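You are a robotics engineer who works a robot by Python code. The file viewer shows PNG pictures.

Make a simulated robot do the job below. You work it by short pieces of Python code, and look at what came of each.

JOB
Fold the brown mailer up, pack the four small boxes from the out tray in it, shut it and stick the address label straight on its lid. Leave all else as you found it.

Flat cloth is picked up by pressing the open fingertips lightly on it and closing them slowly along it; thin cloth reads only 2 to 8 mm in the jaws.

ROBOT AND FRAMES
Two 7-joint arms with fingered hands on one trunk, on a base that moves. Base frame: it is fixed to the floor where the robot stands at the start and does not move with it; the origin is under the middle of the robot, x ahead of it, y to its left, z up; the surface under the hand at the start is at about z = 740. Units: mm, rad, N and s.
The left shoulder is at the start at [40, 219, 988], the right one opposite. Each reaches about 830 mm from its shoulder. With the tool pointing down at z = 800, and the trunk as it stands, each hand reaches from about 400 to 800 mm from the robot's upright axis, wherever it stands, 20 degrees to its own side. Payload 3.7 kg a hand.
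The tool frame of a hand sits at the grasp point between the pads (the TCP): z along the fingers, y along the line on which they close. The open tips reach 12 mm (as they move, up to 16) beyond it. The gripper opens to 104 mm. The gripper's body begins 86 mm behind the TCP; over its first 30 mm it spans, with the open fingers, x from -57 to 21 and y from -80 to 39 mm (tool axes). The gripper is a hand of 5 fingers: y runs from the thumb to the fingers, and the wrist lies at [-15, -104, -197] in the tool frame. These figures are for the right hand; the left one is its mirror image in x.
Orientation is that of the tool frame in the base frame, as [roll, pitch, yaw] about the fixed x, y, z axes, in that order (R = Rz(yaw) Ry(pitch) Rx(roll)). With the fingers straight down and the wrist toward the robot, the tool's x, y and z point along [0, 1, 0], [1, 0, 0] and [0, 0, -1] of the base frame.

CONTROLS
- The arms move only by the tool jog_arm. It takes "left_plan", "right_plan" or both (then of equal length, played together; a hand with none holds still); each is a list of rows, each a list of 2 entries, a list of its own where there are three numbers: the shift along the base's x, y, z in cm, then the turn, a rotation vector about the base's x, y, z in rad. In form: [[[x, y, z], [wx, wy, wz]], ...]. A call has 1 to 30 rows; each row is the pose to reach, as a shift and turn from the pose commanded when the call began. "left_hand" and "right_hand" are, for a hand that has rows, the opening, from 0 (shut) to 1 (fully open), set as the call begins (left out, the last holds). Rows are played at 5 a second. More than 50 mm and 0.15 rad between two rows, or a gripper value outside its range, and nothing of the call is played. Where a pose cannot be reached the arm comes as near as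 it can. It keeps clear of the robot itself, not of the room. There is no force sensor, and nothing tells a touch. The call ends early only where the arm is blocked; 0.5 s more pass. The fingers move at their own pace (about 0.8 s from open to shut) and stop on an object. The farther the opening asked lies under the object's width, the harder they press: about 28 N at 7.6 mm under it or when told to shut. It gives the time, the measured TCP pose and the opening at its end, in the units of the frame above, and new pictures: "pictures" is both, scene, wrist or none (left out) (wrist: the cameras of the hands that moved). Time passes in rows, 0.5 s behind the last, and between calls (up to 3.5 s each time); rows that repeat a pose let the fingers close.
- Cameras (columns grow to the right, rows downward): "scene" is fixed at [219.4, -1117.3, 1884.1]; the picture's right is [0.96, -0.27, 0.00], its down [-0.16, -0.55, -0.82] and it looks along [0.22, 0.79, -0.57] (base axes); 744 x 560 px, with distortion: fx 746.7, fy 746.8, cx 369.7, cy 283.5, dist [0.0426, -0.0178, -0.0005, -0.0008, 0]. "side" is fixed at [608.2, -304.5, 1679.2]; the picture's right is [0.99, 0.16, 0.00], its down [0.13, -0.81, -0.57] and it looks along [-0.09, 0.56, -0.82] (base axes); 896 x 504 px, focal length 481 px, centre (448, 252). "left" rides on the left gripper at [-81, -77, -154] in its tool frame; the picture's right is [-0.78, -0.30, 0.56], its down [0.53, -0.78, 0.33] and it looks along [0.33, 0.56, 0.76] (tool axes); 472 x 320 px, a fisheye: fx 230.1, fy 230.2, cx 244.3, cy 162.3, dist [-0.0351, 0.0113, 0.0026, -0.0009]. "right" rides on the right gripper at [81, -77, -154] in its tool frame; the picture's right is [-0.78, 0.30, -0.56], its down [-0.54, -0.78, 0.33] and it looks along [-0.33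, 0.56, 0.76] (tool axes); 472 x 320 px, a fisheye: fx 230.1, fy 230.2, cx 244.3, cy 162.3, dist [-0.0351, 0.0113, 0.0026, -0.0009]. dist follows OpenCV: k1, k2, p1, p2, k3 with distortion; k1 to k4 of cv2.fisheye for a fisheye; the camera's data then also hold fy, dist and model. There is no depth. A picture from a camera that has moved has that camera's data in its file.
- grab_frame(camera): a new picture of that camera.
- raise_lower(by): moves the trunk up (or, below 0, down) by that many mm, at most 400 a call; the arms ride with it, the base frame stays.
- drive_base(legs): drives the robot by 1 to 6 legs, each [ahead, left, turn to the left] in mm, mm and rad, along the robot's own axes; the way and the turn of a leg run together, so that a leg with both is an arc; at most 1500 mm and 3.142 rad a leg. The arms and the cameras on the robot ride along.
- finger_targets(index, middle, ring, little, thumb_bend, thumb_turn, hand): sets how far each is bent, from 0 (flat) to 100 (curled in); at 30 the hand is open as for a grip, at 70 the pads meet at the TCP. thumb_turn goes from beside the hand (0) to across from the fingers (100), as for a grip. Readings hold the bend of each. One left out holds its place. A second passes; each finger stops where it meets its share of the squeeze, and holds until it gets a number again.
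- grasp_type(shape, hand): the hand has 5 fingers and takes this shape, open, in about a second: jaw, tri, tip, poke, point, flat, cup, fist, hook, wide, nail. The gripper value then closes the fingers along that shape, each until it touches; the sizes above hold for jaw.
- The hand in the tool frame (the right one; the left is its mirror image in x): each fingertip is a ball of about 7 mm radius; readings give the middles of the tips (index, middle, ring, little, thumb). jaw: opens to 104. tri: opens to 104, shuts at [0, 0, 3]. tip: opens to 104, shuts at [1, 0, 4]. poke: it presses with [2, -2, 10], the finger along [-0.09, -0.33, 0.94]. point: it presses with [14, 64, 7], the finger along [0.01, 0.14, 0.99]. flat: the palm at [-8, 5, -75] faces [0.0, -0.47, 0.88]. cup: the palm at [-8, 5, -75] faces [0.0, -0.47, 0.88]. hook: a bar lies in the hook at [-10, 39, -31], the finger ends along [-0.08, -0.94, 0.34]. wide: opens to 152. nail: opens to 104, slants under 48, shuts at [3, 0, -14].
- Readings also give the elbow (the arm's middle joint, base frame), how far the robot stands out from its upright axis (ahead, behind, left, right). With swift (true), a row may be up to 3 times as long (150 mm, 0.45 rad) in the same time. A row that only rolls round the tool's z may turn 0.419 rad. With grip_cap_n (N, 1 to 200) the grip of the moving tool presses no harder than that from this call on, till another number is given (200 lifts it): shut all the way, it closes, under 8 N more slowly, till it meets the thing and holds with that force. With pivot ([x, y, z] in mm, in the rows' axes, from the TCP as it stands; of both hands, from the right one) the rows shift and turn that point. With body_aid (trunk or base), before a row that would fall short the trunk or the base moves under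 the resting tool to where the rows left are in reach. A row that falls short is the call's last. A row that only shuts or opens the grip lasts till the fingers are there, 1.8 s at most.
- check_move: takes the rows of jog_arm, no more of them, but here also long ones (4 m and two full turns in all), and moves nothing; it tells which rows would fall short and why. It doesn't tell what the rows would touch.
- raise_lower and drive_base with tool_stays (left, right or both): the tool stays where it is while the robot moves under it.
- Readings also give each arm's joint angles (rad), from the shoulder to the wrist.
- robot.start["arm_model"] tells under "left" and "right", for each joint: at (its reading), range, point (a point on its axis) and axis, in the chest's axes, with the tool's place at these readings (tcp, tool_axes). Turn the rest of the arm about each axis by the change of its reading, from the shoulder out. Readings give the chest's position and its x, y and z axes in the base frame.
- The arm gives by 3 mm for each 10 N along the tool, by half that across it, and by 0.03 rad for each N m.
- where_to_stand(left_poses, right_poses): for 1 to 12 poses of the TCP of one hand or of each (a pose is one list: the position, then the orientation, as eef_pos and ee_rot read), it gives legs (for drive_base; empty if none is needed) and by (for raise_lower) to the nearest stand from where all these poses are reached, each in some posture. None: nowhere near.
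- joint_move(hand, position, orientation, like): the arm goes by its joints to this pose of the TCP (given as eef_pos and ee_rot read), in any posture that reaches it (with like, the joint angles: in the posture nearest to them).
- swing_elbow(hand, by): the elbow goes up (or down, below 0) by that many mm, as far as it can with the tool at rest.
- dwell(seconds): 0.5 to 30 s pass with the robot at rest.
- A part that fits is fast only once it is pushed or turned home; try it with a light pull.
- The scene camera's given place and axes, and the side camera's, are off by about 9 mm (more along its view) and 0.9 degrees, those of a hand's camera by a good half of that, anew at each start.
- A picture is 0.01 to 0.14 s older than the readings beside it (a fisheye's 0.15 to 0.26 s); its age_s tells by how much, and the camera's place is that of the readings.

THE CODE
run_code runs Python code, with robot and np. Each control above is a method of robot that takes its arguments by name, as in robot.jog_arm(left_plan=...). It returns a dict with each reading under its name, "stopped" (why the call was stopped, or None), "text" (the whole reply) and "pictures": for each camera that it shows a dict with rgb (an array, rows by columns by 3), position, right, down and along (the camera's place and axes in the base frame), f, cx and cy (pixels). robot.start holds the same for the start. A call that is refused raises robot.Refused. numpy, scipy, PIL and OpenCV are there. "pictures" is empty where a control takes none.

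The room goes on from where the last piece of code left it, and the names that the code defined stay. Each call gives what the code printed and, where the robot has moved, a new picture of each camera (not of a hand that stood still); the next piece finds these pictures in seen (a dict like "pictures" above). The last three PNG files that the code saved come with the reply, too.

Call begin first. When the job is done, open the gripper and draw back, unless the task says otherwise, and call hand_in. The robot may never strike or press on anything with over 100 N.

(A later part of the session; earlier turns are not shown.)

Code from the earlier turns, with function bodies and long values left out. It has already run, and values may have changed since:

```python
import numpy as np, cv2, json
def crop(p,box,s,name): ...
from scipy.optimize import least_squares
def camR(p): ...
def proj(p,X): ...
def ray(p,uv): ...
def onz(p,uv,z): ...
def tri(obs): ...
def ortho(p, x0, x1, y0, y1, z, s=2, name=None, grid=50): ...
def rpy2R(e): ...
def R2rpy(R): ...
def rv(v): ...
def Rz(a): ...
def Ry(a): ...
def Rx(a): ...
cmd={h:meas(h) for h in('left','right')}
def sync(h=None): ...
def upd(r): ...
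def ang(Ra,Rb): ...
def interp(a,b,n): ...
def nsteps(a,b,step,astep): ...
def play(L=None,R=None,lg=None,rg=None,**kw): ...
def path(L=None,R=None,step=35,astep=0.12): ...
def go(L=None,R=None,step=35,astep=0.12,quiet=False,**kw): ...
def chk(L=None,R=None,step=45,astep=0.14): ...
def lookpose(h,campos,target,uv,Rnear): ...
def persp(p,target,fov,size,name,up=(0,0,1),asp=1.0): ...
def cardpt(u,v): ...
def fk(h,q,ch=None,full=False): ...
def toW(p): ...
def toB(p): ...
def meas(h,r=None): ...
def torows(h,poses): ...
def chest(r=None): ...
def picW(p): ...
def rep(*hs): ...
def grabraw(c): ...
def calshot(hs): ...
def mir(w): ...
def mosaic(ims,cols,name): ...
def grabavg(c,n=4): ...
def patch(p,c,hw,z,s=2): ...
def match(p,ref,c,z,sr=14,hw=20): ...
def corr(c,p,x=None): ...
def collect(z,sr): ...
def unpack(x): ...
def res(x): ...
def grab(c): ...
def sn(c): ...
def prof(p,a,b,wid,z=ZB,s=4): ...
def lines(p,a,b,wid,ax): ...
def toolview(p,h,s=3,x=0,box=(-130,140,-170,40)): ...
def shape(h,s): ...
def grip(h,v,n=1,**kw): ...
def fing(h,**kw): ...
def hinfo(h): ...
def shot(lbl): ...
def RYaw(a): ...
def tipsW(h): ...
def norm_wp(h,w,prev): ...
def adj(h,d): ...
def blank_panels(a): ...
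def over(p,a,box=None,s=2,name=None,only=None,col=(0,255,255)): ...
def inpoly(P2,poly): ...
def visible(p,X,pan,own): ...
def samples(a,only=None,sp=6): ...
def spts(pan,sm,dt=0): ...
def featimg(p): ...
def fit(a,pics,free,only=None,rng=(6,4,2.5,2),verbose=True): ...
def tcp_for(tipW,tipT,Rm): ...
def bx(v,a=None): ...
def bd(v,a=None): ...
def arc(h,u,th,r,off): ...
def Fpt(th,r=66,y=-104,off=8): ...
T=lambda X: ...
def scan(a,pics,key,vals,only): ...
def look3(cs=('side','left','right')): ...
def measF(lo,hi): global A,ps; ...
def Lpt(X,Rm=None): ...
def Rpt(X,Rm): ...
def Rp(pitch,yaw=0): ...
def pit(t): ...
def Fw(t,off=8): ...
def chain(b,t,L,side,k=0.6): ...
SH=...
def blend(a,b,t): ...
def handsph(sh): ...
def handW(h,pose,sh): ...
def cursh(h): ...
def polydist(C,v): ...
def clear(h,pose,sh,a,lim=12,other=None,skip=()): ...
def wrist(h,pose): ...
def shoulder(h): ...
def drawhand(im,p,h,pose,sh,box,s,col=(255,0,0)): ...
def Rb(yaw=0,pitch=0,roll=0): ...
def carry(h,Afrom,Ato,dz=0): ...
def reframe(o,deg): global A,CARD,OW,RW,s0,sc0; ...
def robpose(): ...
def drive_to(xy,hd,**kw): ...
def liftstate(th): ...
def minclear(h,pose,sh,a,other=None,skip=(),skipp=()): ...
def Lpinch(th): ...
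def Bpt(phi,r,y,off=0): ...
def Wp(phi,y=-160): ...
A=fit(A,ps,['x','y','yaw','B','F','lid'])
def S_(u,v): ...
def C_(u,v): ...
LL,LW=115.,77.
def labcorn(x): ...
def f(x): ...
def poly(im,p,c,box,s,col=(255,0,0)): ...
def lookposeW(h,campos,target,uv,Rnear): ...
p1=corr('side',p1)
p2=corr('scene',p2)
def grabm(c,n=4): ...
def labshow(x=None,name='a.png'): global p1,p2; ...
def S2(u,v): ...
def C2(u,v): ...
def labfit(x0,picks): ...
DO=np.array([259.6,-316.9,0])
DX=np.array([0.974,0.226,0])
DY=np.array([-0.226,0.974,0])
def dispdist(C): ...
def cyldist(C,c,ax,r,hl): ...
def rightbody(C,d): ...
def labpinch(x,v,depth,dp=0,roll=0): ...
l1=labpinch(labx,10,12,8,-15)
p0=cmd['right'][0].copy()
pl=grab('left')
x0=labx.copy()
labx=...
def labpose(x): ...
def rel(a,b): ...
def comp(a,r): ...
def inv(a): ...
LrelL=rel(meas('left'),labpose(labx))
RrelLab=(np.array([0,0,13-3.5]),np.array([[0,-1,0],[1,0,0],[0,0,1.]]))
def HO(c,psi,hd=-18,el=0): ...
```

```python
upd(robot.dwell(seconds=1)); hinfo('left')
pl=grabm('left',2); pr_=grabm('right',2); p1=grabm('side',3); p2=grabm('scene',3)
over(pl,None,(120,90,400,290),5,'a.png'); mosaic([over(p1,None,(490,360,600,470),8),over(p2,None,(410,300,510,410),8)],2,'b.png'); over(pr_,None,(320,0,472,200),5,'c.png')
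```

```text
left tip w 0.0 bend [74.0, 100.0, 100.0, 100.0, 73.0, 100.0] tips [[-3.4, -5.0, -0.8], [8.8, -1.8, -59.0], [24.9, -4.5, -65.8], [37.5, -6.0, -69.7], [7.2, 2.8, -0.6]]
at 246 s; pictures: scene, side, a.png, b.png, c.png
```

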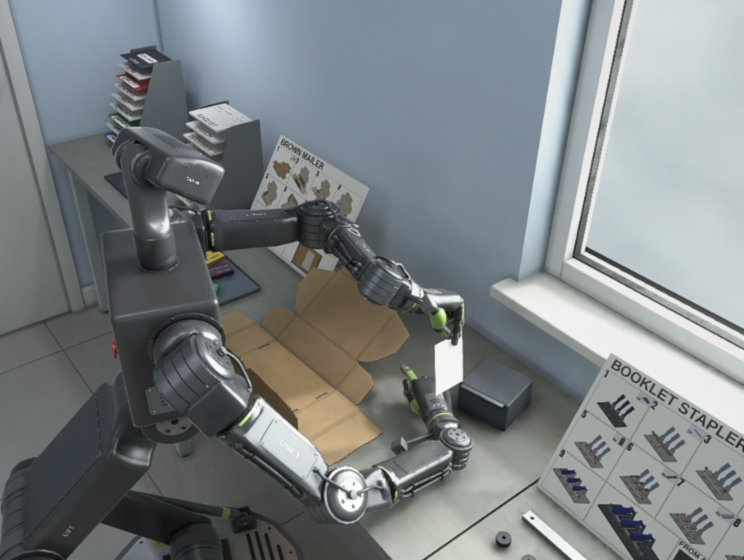

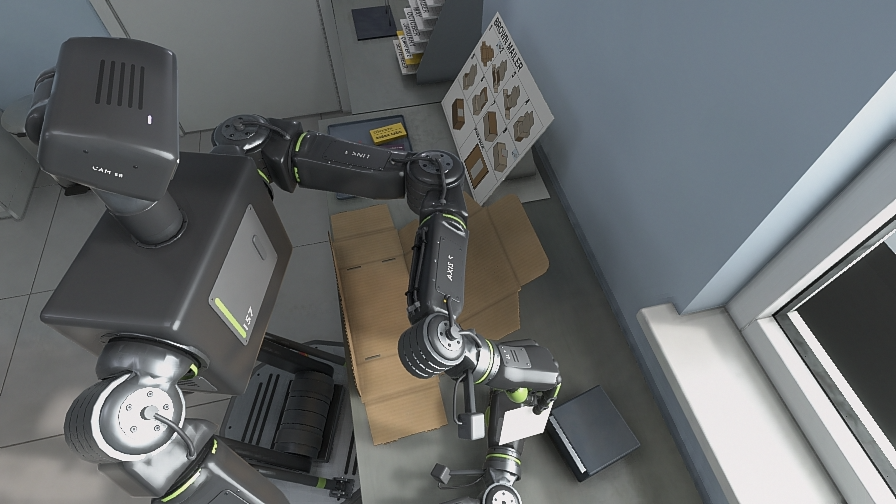

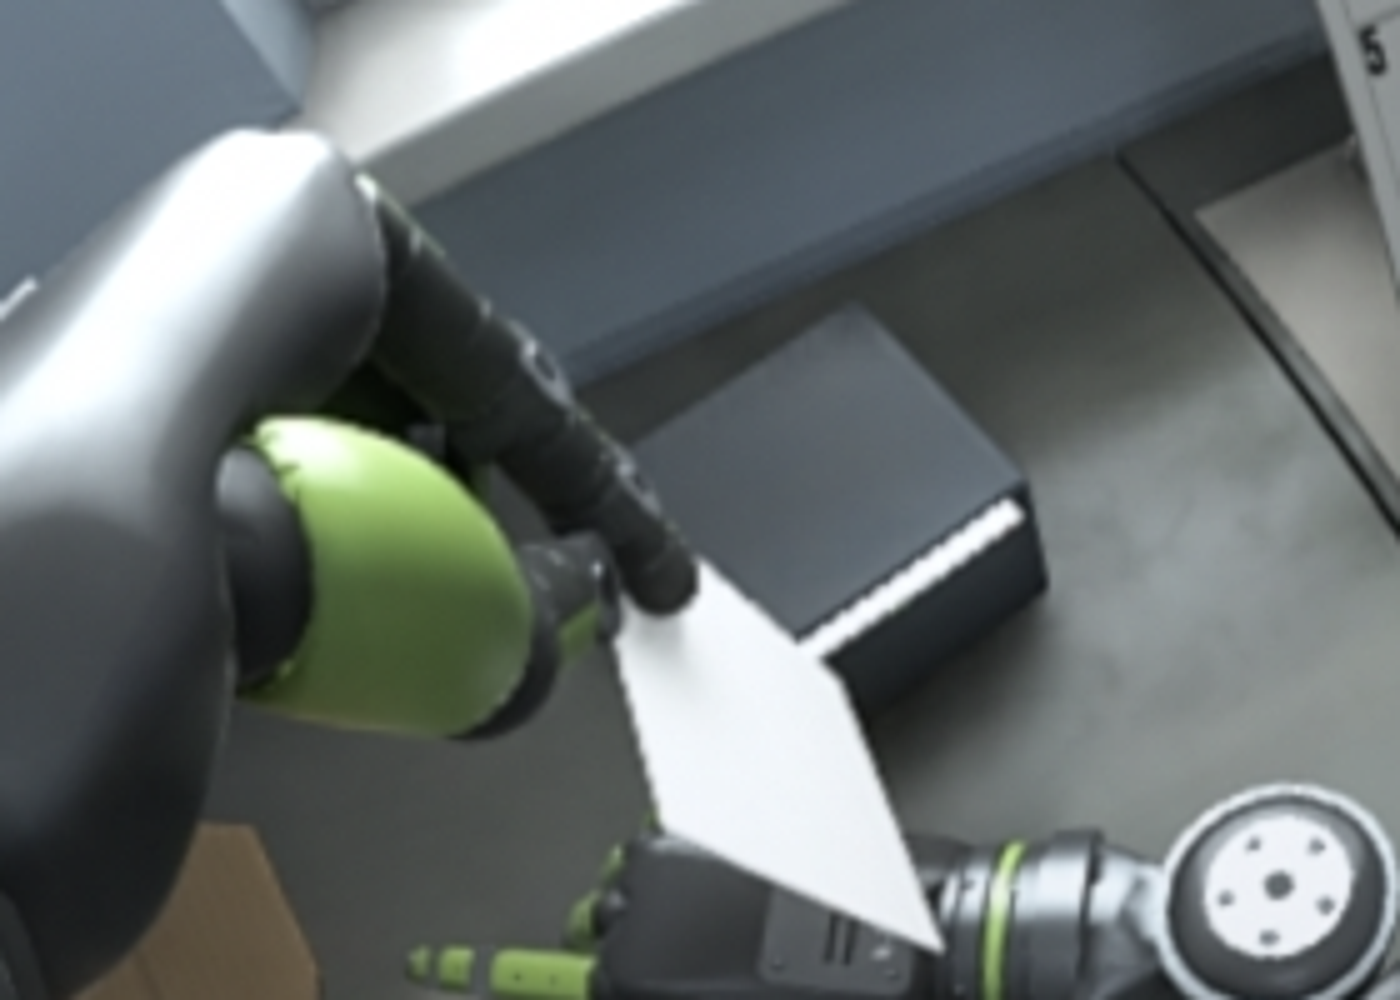

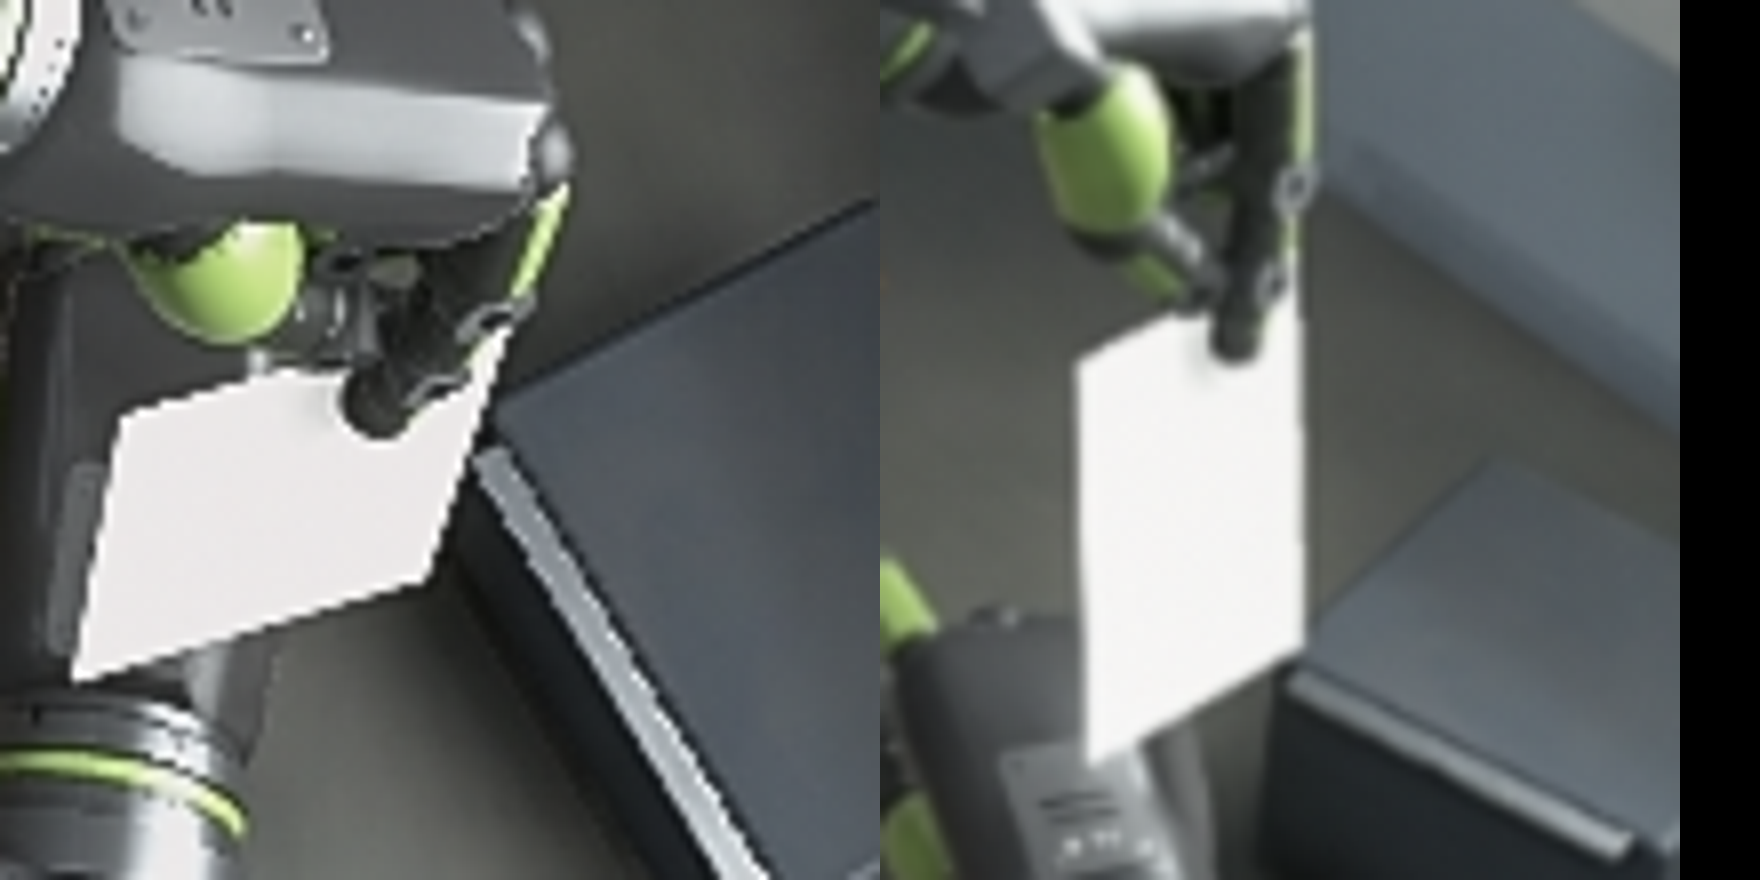

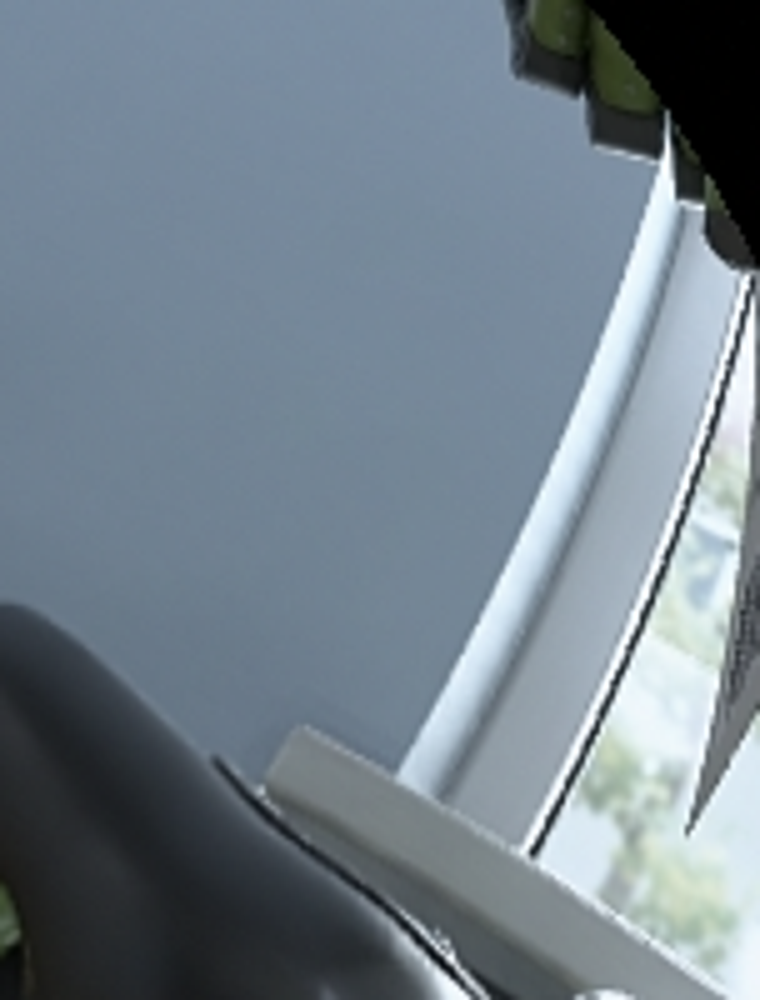

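```python
def S3(u,v): return (490+u/8-0.5,360+v/8-0.5)
def C3(u,v): return (410+(u-880)/8-0.5,300+v/8-0.5)
def L3(u,v): return (120+u/5-.5,90+v/5-.5)
x0=np.array([200,-355,865,-100,0,0.])
labx=labfit(x0,[(p1,1,S3(73,685),1),(p1,0,S3(428,578),1),(p1,2,S3(122,415),1),(p1,3,S3(512,312),0.5),(p2,1,C3(1088,765),1),(p2,0,C3(1306,645),1),(p2,2,C3(1077,360),1),(pl,2,L3(945,955),0.7),(pl,1,L3(660,828),0.0)])
LrelL=rel(meas('left'),labpose(labx)); print(LrelL[0],np.round(LrelL[1],2).tolist())
def leanpose(gap,lean,s=50,dz=0):
    b=DO+DX*s+DY*gap+[0,0,740+dz]; Rl=Rz(13-90)@Ry(lean); return (b,Rl)
tgt=leanpose(27,18); lp=comp(tgt,inv(LrelL)); print(lp[0],np.degrees(R2rpy(lp[1])),wrist('left',lp),np.linalg.norm(wrist('left',lp)-shoulder('left')))
C,R_,N=handW('left',lp,cursh('left')); print((dispdist(C)-R_).min(),clear('left',lp,cursh('left'),A,40,(meas('right'),'point')))
r=chk(L=[(lp[0]+[0,10,130],lp[1]),lp])
```

```text
[ 178.5 -364.6  880.8  -85.8   -2.4    5.5] [ -1.8   2.5  -0.6  -0.3  -9.2  16.6  -3.    5.6   0.5   0.4  -0.1  -4.7   0.1   7.  -14.9  -7.8   0.    0.    0. ]
[[ 216.7 -361.7  884.5]
 [ 140.3 -367.6  877.1]
 [ 128.9 -363.5  991.5]
 [ 205.3 -357.6  998.8]]
[  2.5 -40.6  85.9] [[-0.97, 0.07, -0.22], [0.05, 0.99, 0.12], [0.22, 0.1, -0.97]]
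[ 335.5 -285.1  828.8] [174.4  -5.4  99. ] [ 214.8 -306.9 1015.4] 592.3896839935636
9.914357855022331 []
every row is in reach
left fingertips at the last pose, as now bent (base frame): [[802.0, 26.0, 827.0], [796.0, 30.0, 887.0], [786.0, 41.0, 896.0], [778.0, 50.0, 901.0], [804.0, 38.0, 830.0]]
at 246 s; pictures: scene, side
```

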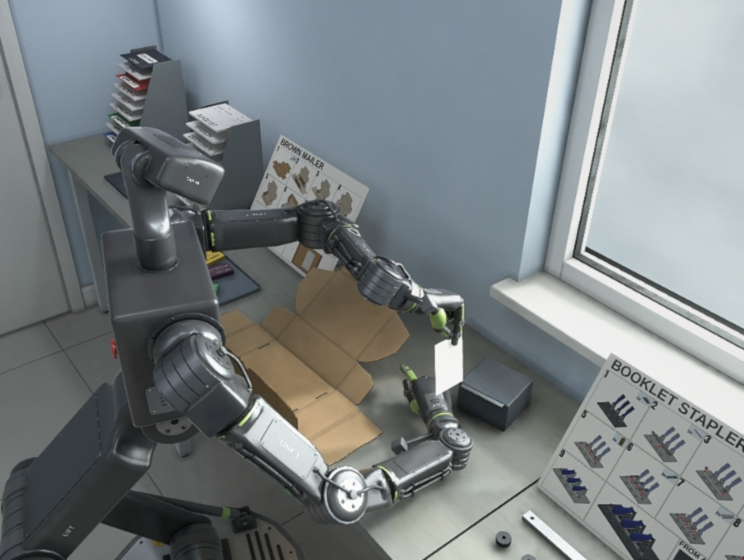

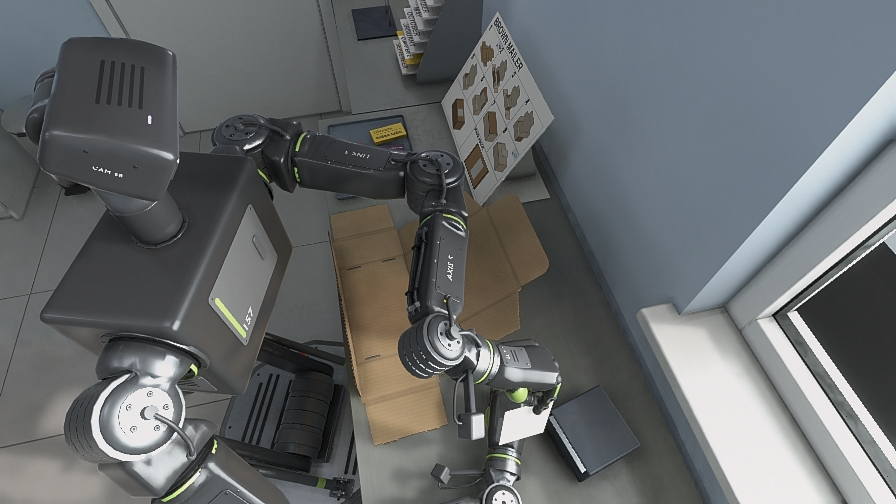

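```python
labx=labfit(x0,[(p1,1,S3(73,685),1),(p1,0,S3(428,578),1),(p1,2,S3(122,415),1),(p1,3,S3(512,312),0.5),(p2,1,C3(1088,765),1),(p2,0,C3(1306,645),1),(p2,2,C3(1077,360),1),(pl,1,L3(945,955),0.7),(pl,2,L3(660,828),0.7),(pl,0,L3(838,675),0.7)])
LrelL=rel(meas('left'),labpose(labx)); print(LrelL[0],np.round(LrelL[1],2).tolist(),rel(labpose(labx),meas('left'))[0])
tgt=leanpose(27,18,45); lp=comp(tgt,inv(LrelL)); print(lp[0],np.degrees(R2rpy(lp[1])),wrist('left',lp),np.linalg.norm(wrist('left',lp)-shoulder('left')))
C,R_,N=handW('left',lp,cursh('left')); print((dispdist(C)-R_).min(),clear('left',lp,cursh('left'),A,40,(meas('right'),'point')))
r=chk(L=[(lp[0]+[0,10,130],lp[1]),lp])
```

```text
[ 183.  -360.8  869.7  -87.    -9.9   -2.6] [-0.4 -0.6 -0.1  0.  -0.4 -0.2  0.3 -0.4  0.2  0.3 -0.1 -0.1  0.2  0.1  0.2 -0.4  0.2 -0.1  0.3 -0.   0. ]
[[ 221.4 -359.1  868. ]
 [ 144.6 -362.5  871.4]
 [ 148.7 -342.5  984.6]
 [ 225.5 -339.1  981.1]]
[  9.  -38.4  96.4] [[-0.99, 0.07, -0.08], [0.05, 0.97, 0.25], [0.09, 0.25, -0.97]] [  2.   12.8 103.4]
[ 317.4 -310.5  837.7] [166.8 -13.5  98.6] [ 176.6 -356.9 1004.6] 609.815132555081
14.567192421584195 []
left hand would fall short: row 2 (row 2: joint 2 at its end (1 is at the shoulder); short by 33.0 mm and 0.0 rad; the last pose is in reach with the trunk moved by -50.0 mm; with body_aid the robot looks for a place from which the rows are in reach)
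left fingertips at the last pose, as now bent (base frame): [[795.0, -4.0, 835.0], [787.0, -11.0, 895.0], [776.0, -1.0, 904.0], [768.0, 7.0, 911.0], [797.0, 7.0, 840.0]]
at 246 s; pictures: scene, side
```

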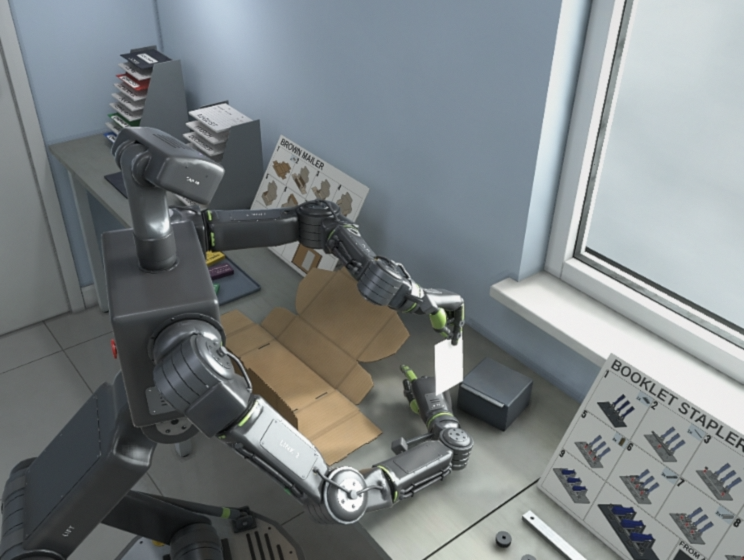

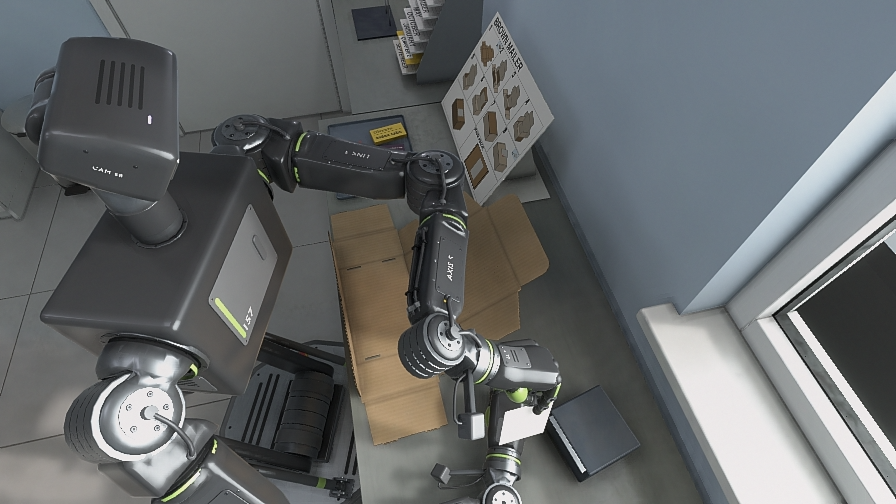

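```python
def HO(c,hd,tau):
    n=Rz(hd)@np.array([1.,0,0]); zl=Rz(hd)@np.array([0,np.sin(np.radians(tau)),np.cos(np.radians(tau))]); Rl=np.c_[-n,np.cross(zl,-n),zl]
    return (np.array(c,float)-zl*57.5,Rl)
def Rgrasp(lab,off,back=0,depth=14,v=0):
    Rm=lab[1]@np.array([[0,-1,0],[1,0,0],[0,0,1.]])@Ry(-off)
    return (lab[0]+lab[1]@np.array([0,v,depth])-Rm[:,2]*(3.5+back),Rm)
SH['tri0']=[[9,7,4],[-9,7,4],[-25,-8,-56],[-36,-9,-62],[0,-8,3]]
for c,hd,tau in[((130,-200,1010),-5,30),((130,-200,1030),5,35)]:
    lab=HO(c,hd,tau); lp=comp(lab,inv(LrelL)); rp=Rgrasp(lab,22)
    print(lp[0],wrist('left',lp),rp[0],rp[1][:,2],wrist('right',rp),clear('right',rp,'tri0',A,40,(lp,'tip0')))
    r=chk(L=[(cmd['left'][0]+[-20,40,60],cmd['left'][1]),lp]); r=chk(R=[(cmd['right'][0]+[-30,-70,60],cmd['right'][1]),Rgrasp(lab,22,60),rp])
```

```text
[ 129.  -188.  1056.2] [ 185.9   17.2 1123.4] [ 127.9 -224.4  970.2] [0.1 0.8 0.6] [  11.5 -360.8  837.1] []
every row is in reach
left fingertips at the last pose, as now bent (base frame): [[573.0, 46.0, 1052.0], [578.0, 87.0, 1096.0], [593.0, 96.0, 1099.0], [604.0, 103.0, 1100.0], [584.0, 43.0, 1058.0]]
every row is in reach
right fingertips at the last pose, as now bent (base frame): [[651.0, 20.0, 981.0], [595.0, -30.0, 927.0], [590.0, -26.0, 912.0], [589.0, -22.0, 900.0], [629.0, -12.0, 968.0]]
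[ 126.6 -184.4 1075. ] [ 146.5   32.6 1123.7] [ 132.4 -227.8  992.5] [-0.1  0.8  0.5] [  42.5 -393.3  872.6] []
every row is in reach
left fingertips at the last pose, as now bent (base frame): [[569.0, 47.0, 1071.0], [566.0, 92.0, 1111.0], [578.0, 104.0, 1114.0], [588.0, 112.0, 1115.0], [580.0, 47.0, 1077.0]]
every row is in reach
right fingertips at the last pose, as now bent (base frame): [[654.0, 30.0, 1004.0], [609.0, -33.0, 953.0], [604.0, -31.0, 937.0], [603.0, -28.0, 925.0], [637.0, -6.0, 993.0]]
at 246 s; pictures: scene, side
```

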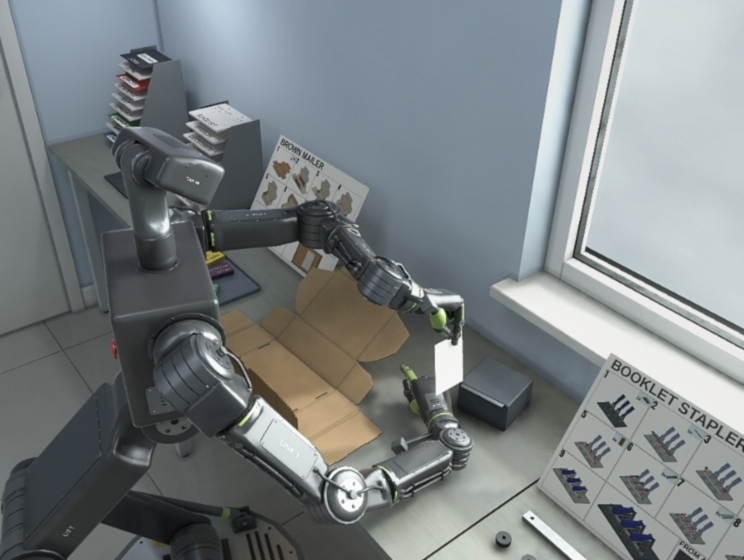

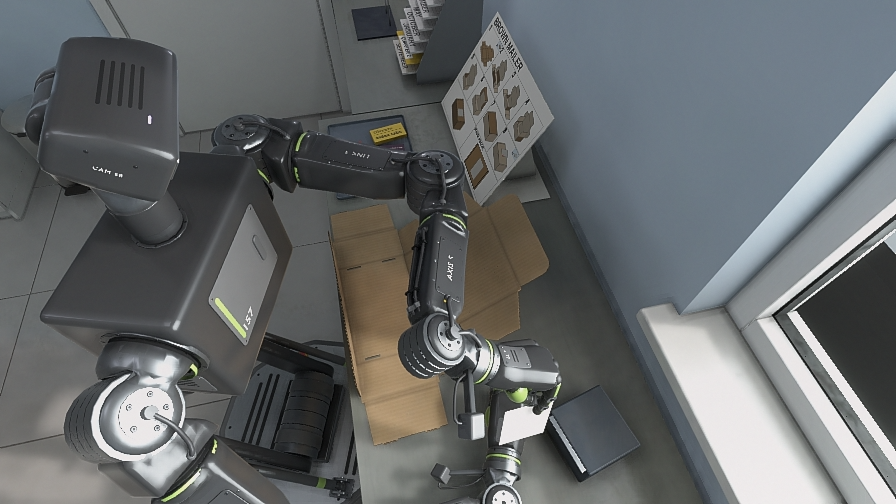

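```python
go(L=[(cmd['left'][0]+[-20,40,60],cmd['left'][1]),lp],step=18,astep=0.08); hinfo('left')
go(R=[(cmd['right'][0]+[-30,-70,60],cmd['right'][1])]); shape('right','tri')
go(R=[Rgrasp(lab,22,75)],rg=0.45); hinfo('right'); hinfo('left')
labp=comp(meas('left'),LrelL)
def corners(lp_): return np.array([[0,LW/2,0],[0,-LW/2,0],[0,-LW/2,LL],[0,LW/2,LL]])@lp_[1].T+lp_[0]
def around(p,c,half,s):
    uv=proj(p,c.mean(0))[0]; b=(int(uv[0]-half),int(uv[1]-half),int(uv[0]+half),int(uv[1]+half)); return b,poly(over(p,None,b,s),p,c,b,s)
def labviews(labp,cams=('side','scene','left','right'),name='a.png'):
    global LV
    LV={}; ims=[]
    for c in cams:
        p=grabm(c,2); half={'side':60,'scene':60,'left':100,'right':100}[c]; s=360/half; b,im=around(p,corners(labp),half,s); LV[c]=(p,b,s,(len(ims)%2*720,len(ims)//2*720)); ims.append(im)
    mosaic(ims,2,name)
labviews(labp)
```

```text
left pos [ 126.  -184.3 1075.8] err [-0.7  0.2  0.8] rerr [-0.1  0.2 -0.1] w 0.0 q [1.93, 0.97, -1.94, 2.13, 0.7, 0.19, 1.02] elb [  86.  317. 1169.]
left tip w 0.0 bend [74.0, 100.0, 100.0, 100.0, 73.0, 100.0] tips [[-3.7, -7.5, -1.1], [8.8, -1.8, -59.0], [24.9, -4.5, -65.8], [37.5, -6.0, -69.7], [7.0, 4.1, -0.7]]
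right pos [ 167.3 -306.9  805.3] err [-1.7  0.6 -1.7] rerr [-0.2 -0.2 -0.1] w 0.0 q [0.64, 0.6, -0.71, 1.23, 2.33, -1.15, -1.62] elb [-196. -493.  899.]
right pos [ 137.  -289.4  952.9] err [-0.9  1.1  1.3] rerr [-0.4 -0.1  0. ] w 46.8 q [0.3, 0.4, -0.31, 1.47, 2.51, -1.03, 0.18] elb [-243. -425.  827.]
right tri w 46.8 bend [52.0, 52.0, 95.0, 96.0, 52.0, 100.0] tips [[8.6, 31.4, 4.1], [-9.4, 30.3, 3.4], [-25.1, -7.6, -55.6], [-37.0, -7.1, -61.4], [-0.1, -32.2, 3.1]]
left tip w 0.0 bend [74.0, 100.0, 100.0, 100.0, 73.0, 100.0] tips [[-3.7, -7.5, -1.1], [8.8, -1.8, -59.0], [24.9, -4.5, -65.8], [37.5, -6.0, -69.7], [7.0, 4.1, -0.7]]
at 258 s; pictures: scene, right, left, side, a.png
```

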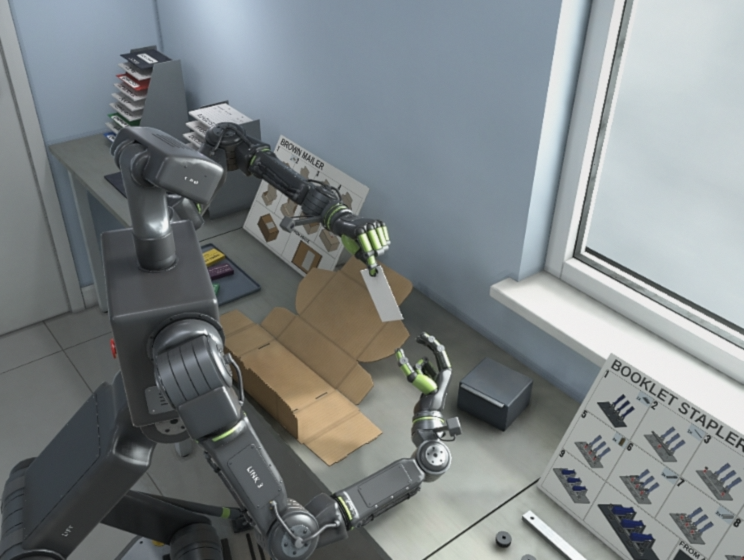

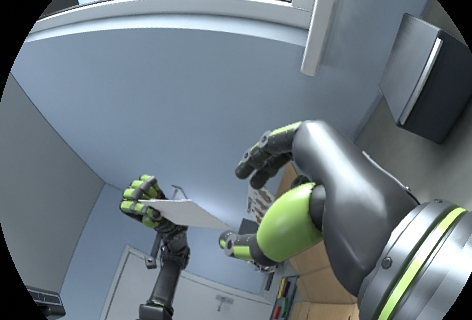

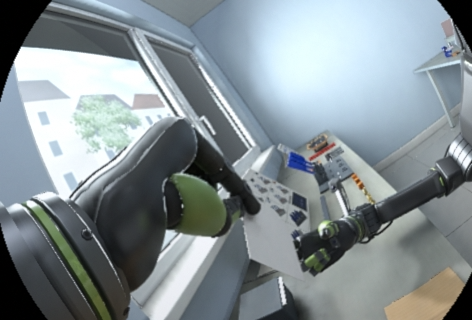

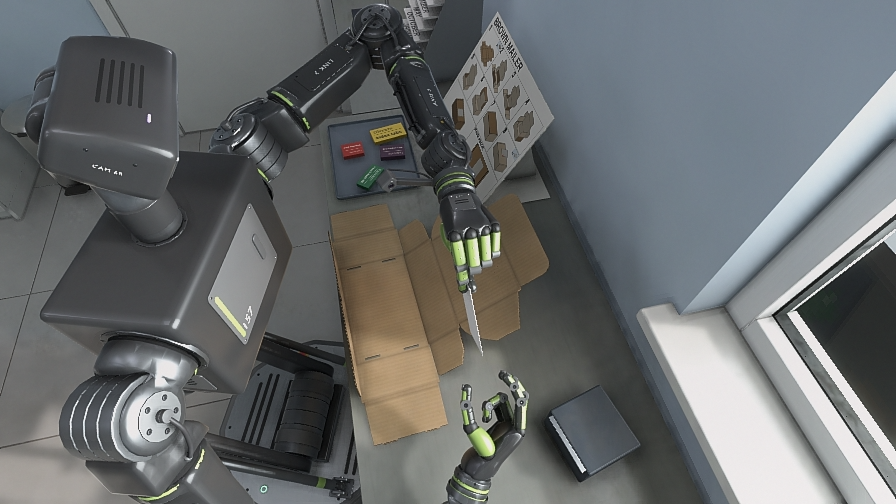

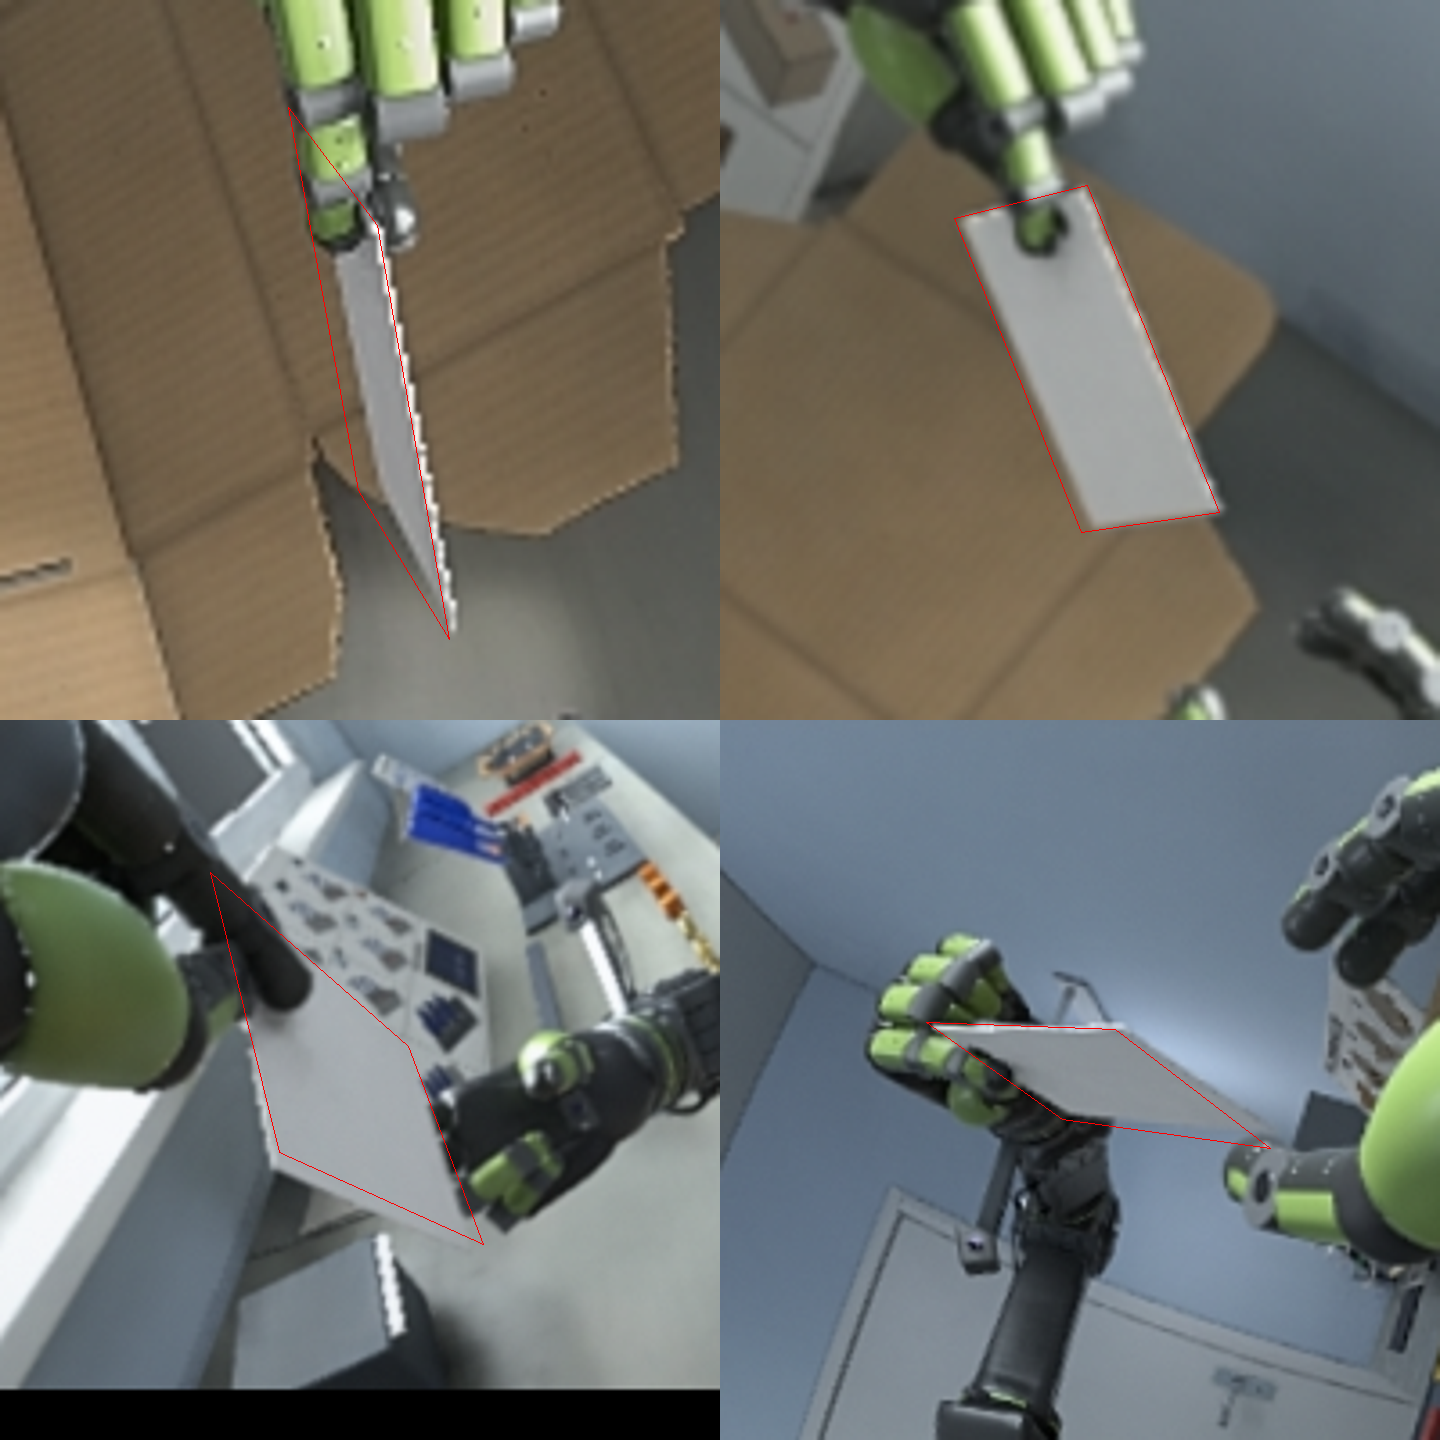

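```python
def labrefit(labp,picks):
    P=[]
    for c,u,v,*w in picks:
        p,b,s,o=LV[c]; uv=np.array([b[0]+(u-o[0])/s-.5,b[1]+(v-o[1])/s-.5]); i=np.linalg.norm(proj(p,corners(labp))-uv,axis=1).argmin(); P.append((p,i,uv,w[0] if w else 1))
    mk=lambda x:(labp[0]+x[:3],rv(x[3:]/100)@labp[1])
    s=least_squares(lambda x:np.concatenate([(proj(p,corners(mk(x))[i])[0]-uv)*w for p,i,uv,w in P]+[x*0.01]),np.zeros(6)); print('d',s.x[:3],np.degrees(s.x[3:]/100),'res',s.fun[:-6]); return mk(s.x)
labp=labrefit(labp,[('side',455,635),('side',377,222),('side',380,490,0.5),('scene',1220,512),('scene',1088,531),('scene',962,218),('scene',1087,186),('right',927,1024),('right',1120,1026),('right',1275,1142,0.5),('left',272,1163),('left',410,1050)])
go(R=[Rgrasp(labp,22,35,12),Rgrasp(labp,22,0,12)],step=12)
labviews(labp); print(rel(labp,meas('right'))[0],(tipsW('right')-labp[0])@labp[1])
```

```text
d [ 2.3  0.5 -0.8] [-0.  -1.5 -1.2] res [-0.4  0.5 -0.   0.5 -0.8 -0.2  0.1  0.1  0.1 -0.2 -0.6 -0.  -0.2  0.1  0.4 -0.  -0.1  0.3  0.2 -0.3 -0.2 -0.  -0.9 -0.1]
right pos [ 133.3 -225.4  989.9] err [-0.5  3.   0.9] rerr [-0.2 -0.1  0.2] w 46.8 q [0.27, 0.35, -0.37, 1.68, 2.42, -0.82, 0.23] elb [-248. -406.  821.]
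[ 0.3 -0.6 11.2] [[-31.1   5.7  18.4]
 [-29.9 -10.7  10.9]
 [  7.7  -2.9 -49.8]
 [  7.2 -11.7 -59.6]
 [ 32.5  -1.8  13.9]]
at 260 s; pictures: scene, right, side, a.png
```

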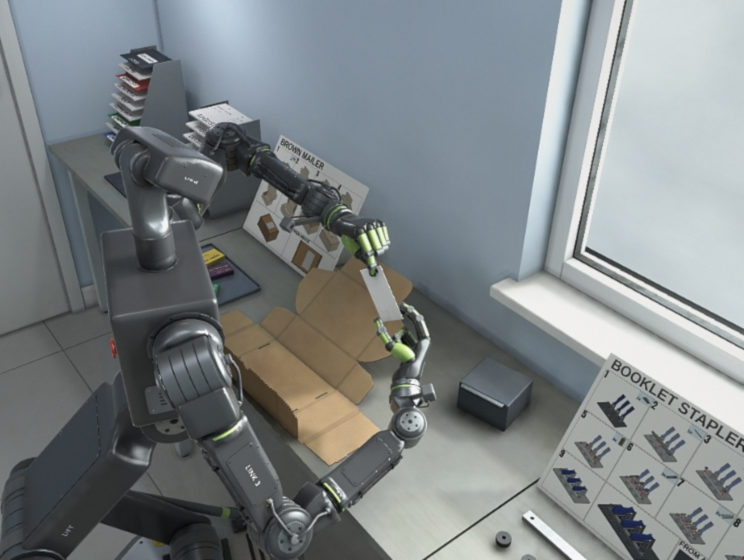

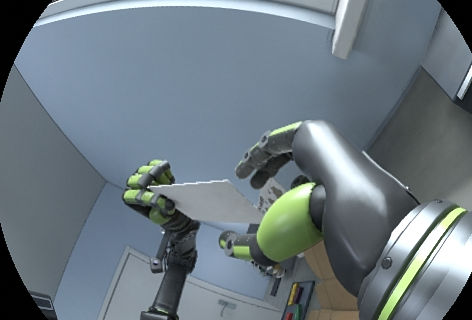

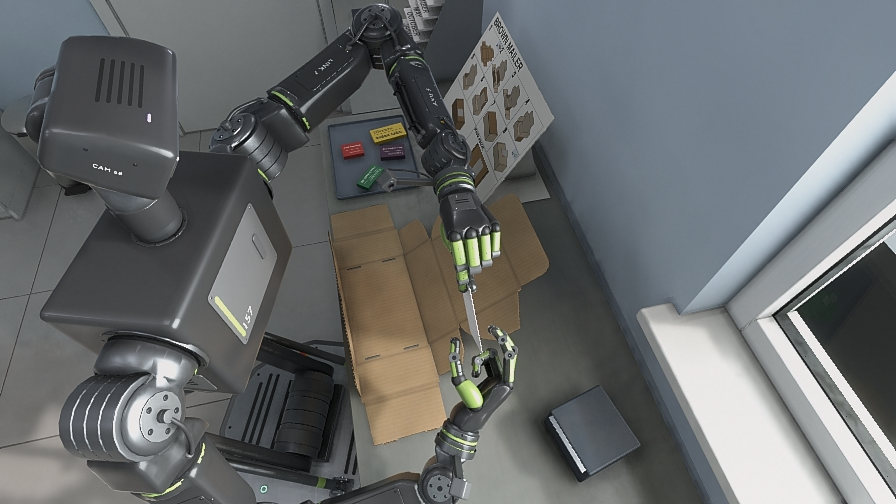

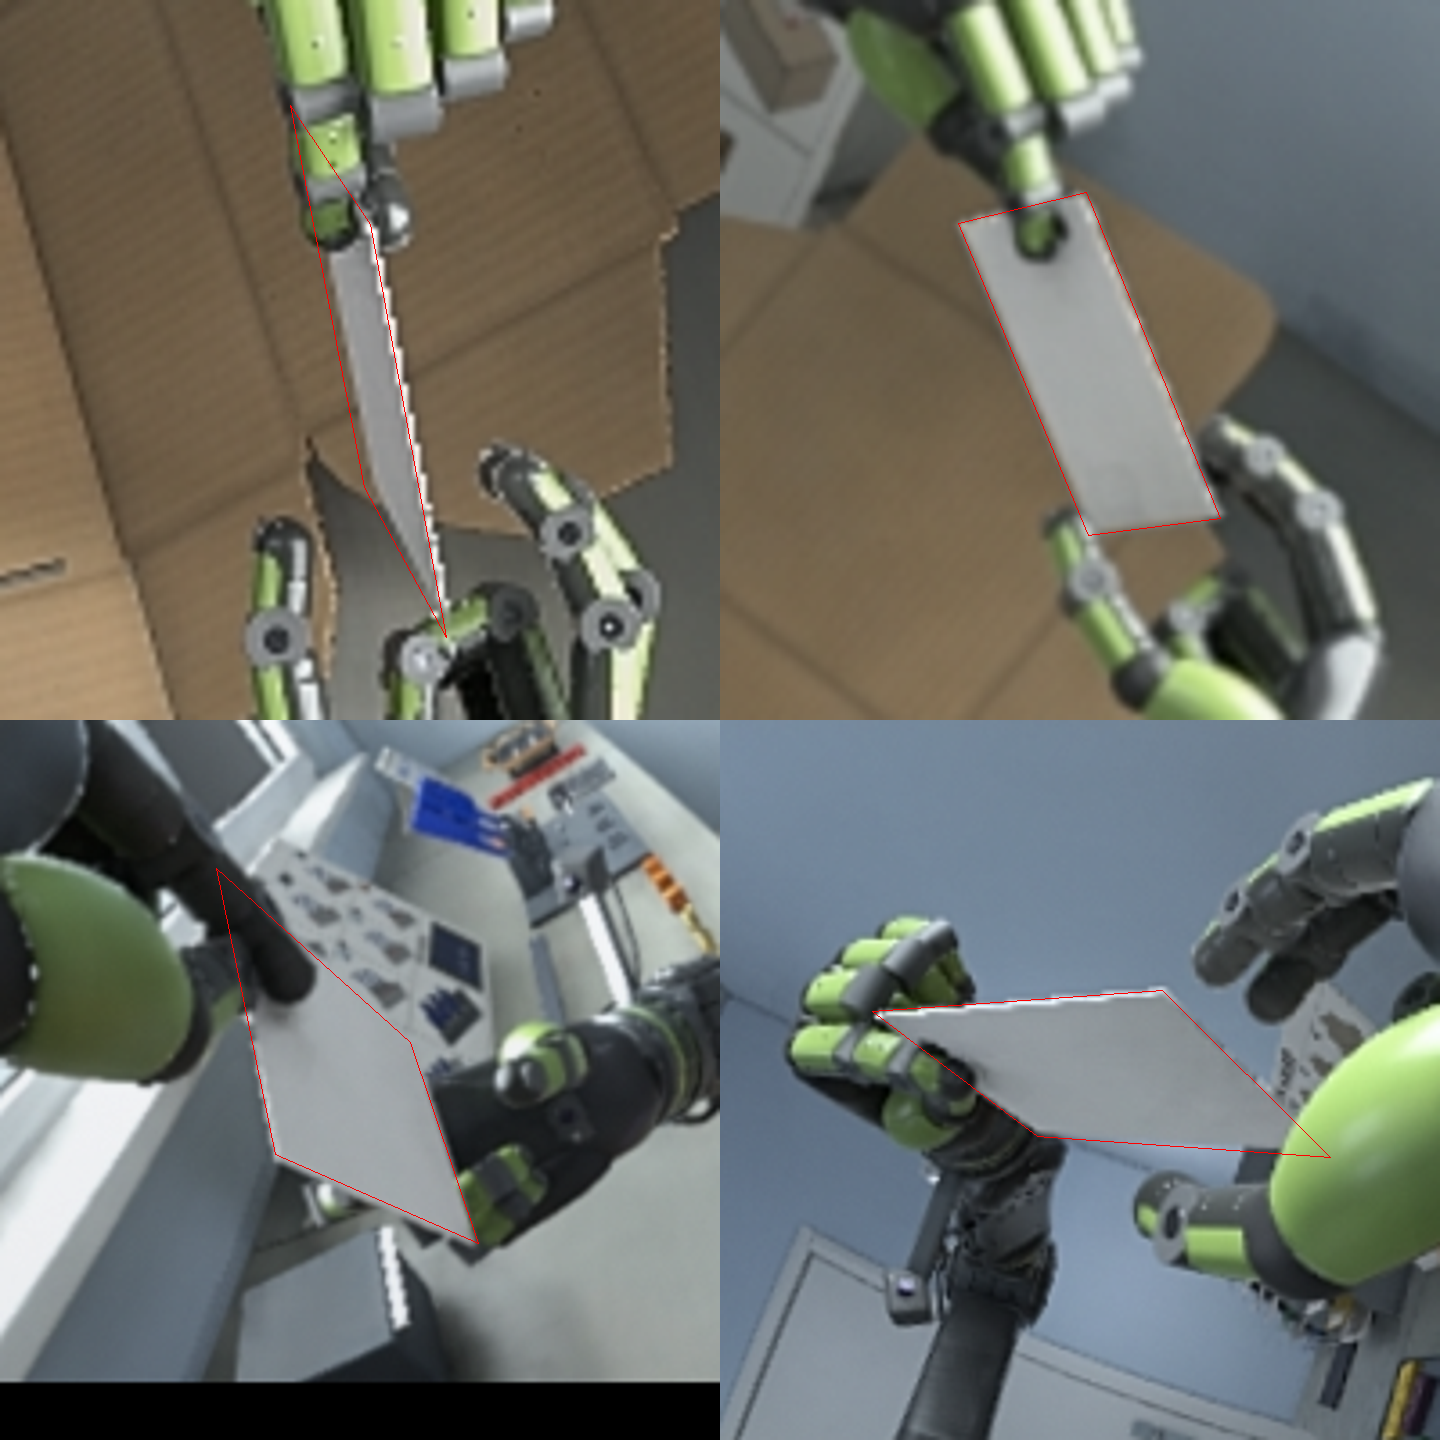

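```python
grip('right',0.1,3); grip('right',0.0,8,grip_cap_n=6); hinfo('right'); hinfo('left')
labviews(labp)
```

```text
right tri w 0.1 bend [70.0, 70.0, 100.0, 100.0, 71.0, 100.0] tips [[8.4, 4.8, 4.4], [-8.4, 5.2, 3.6], [-25.2, -6.1, -65.0], [-37.0, -6.2, -70.4], [0.2, -6.6, 3.1]]
left tip w 0.0 bend [74.0, 100.0, 100.0, 100.0, 73.0, 100.0] tips [[-3.7, -7.5, -1.1], [8.8, -1.8, -59.0], [24.9, -4.5, -65.8], [37.5, -6.0, -69.7], [7.0, 4.1, -0.7]]
at 264 s; pictures: scene, right, side, a.png
```

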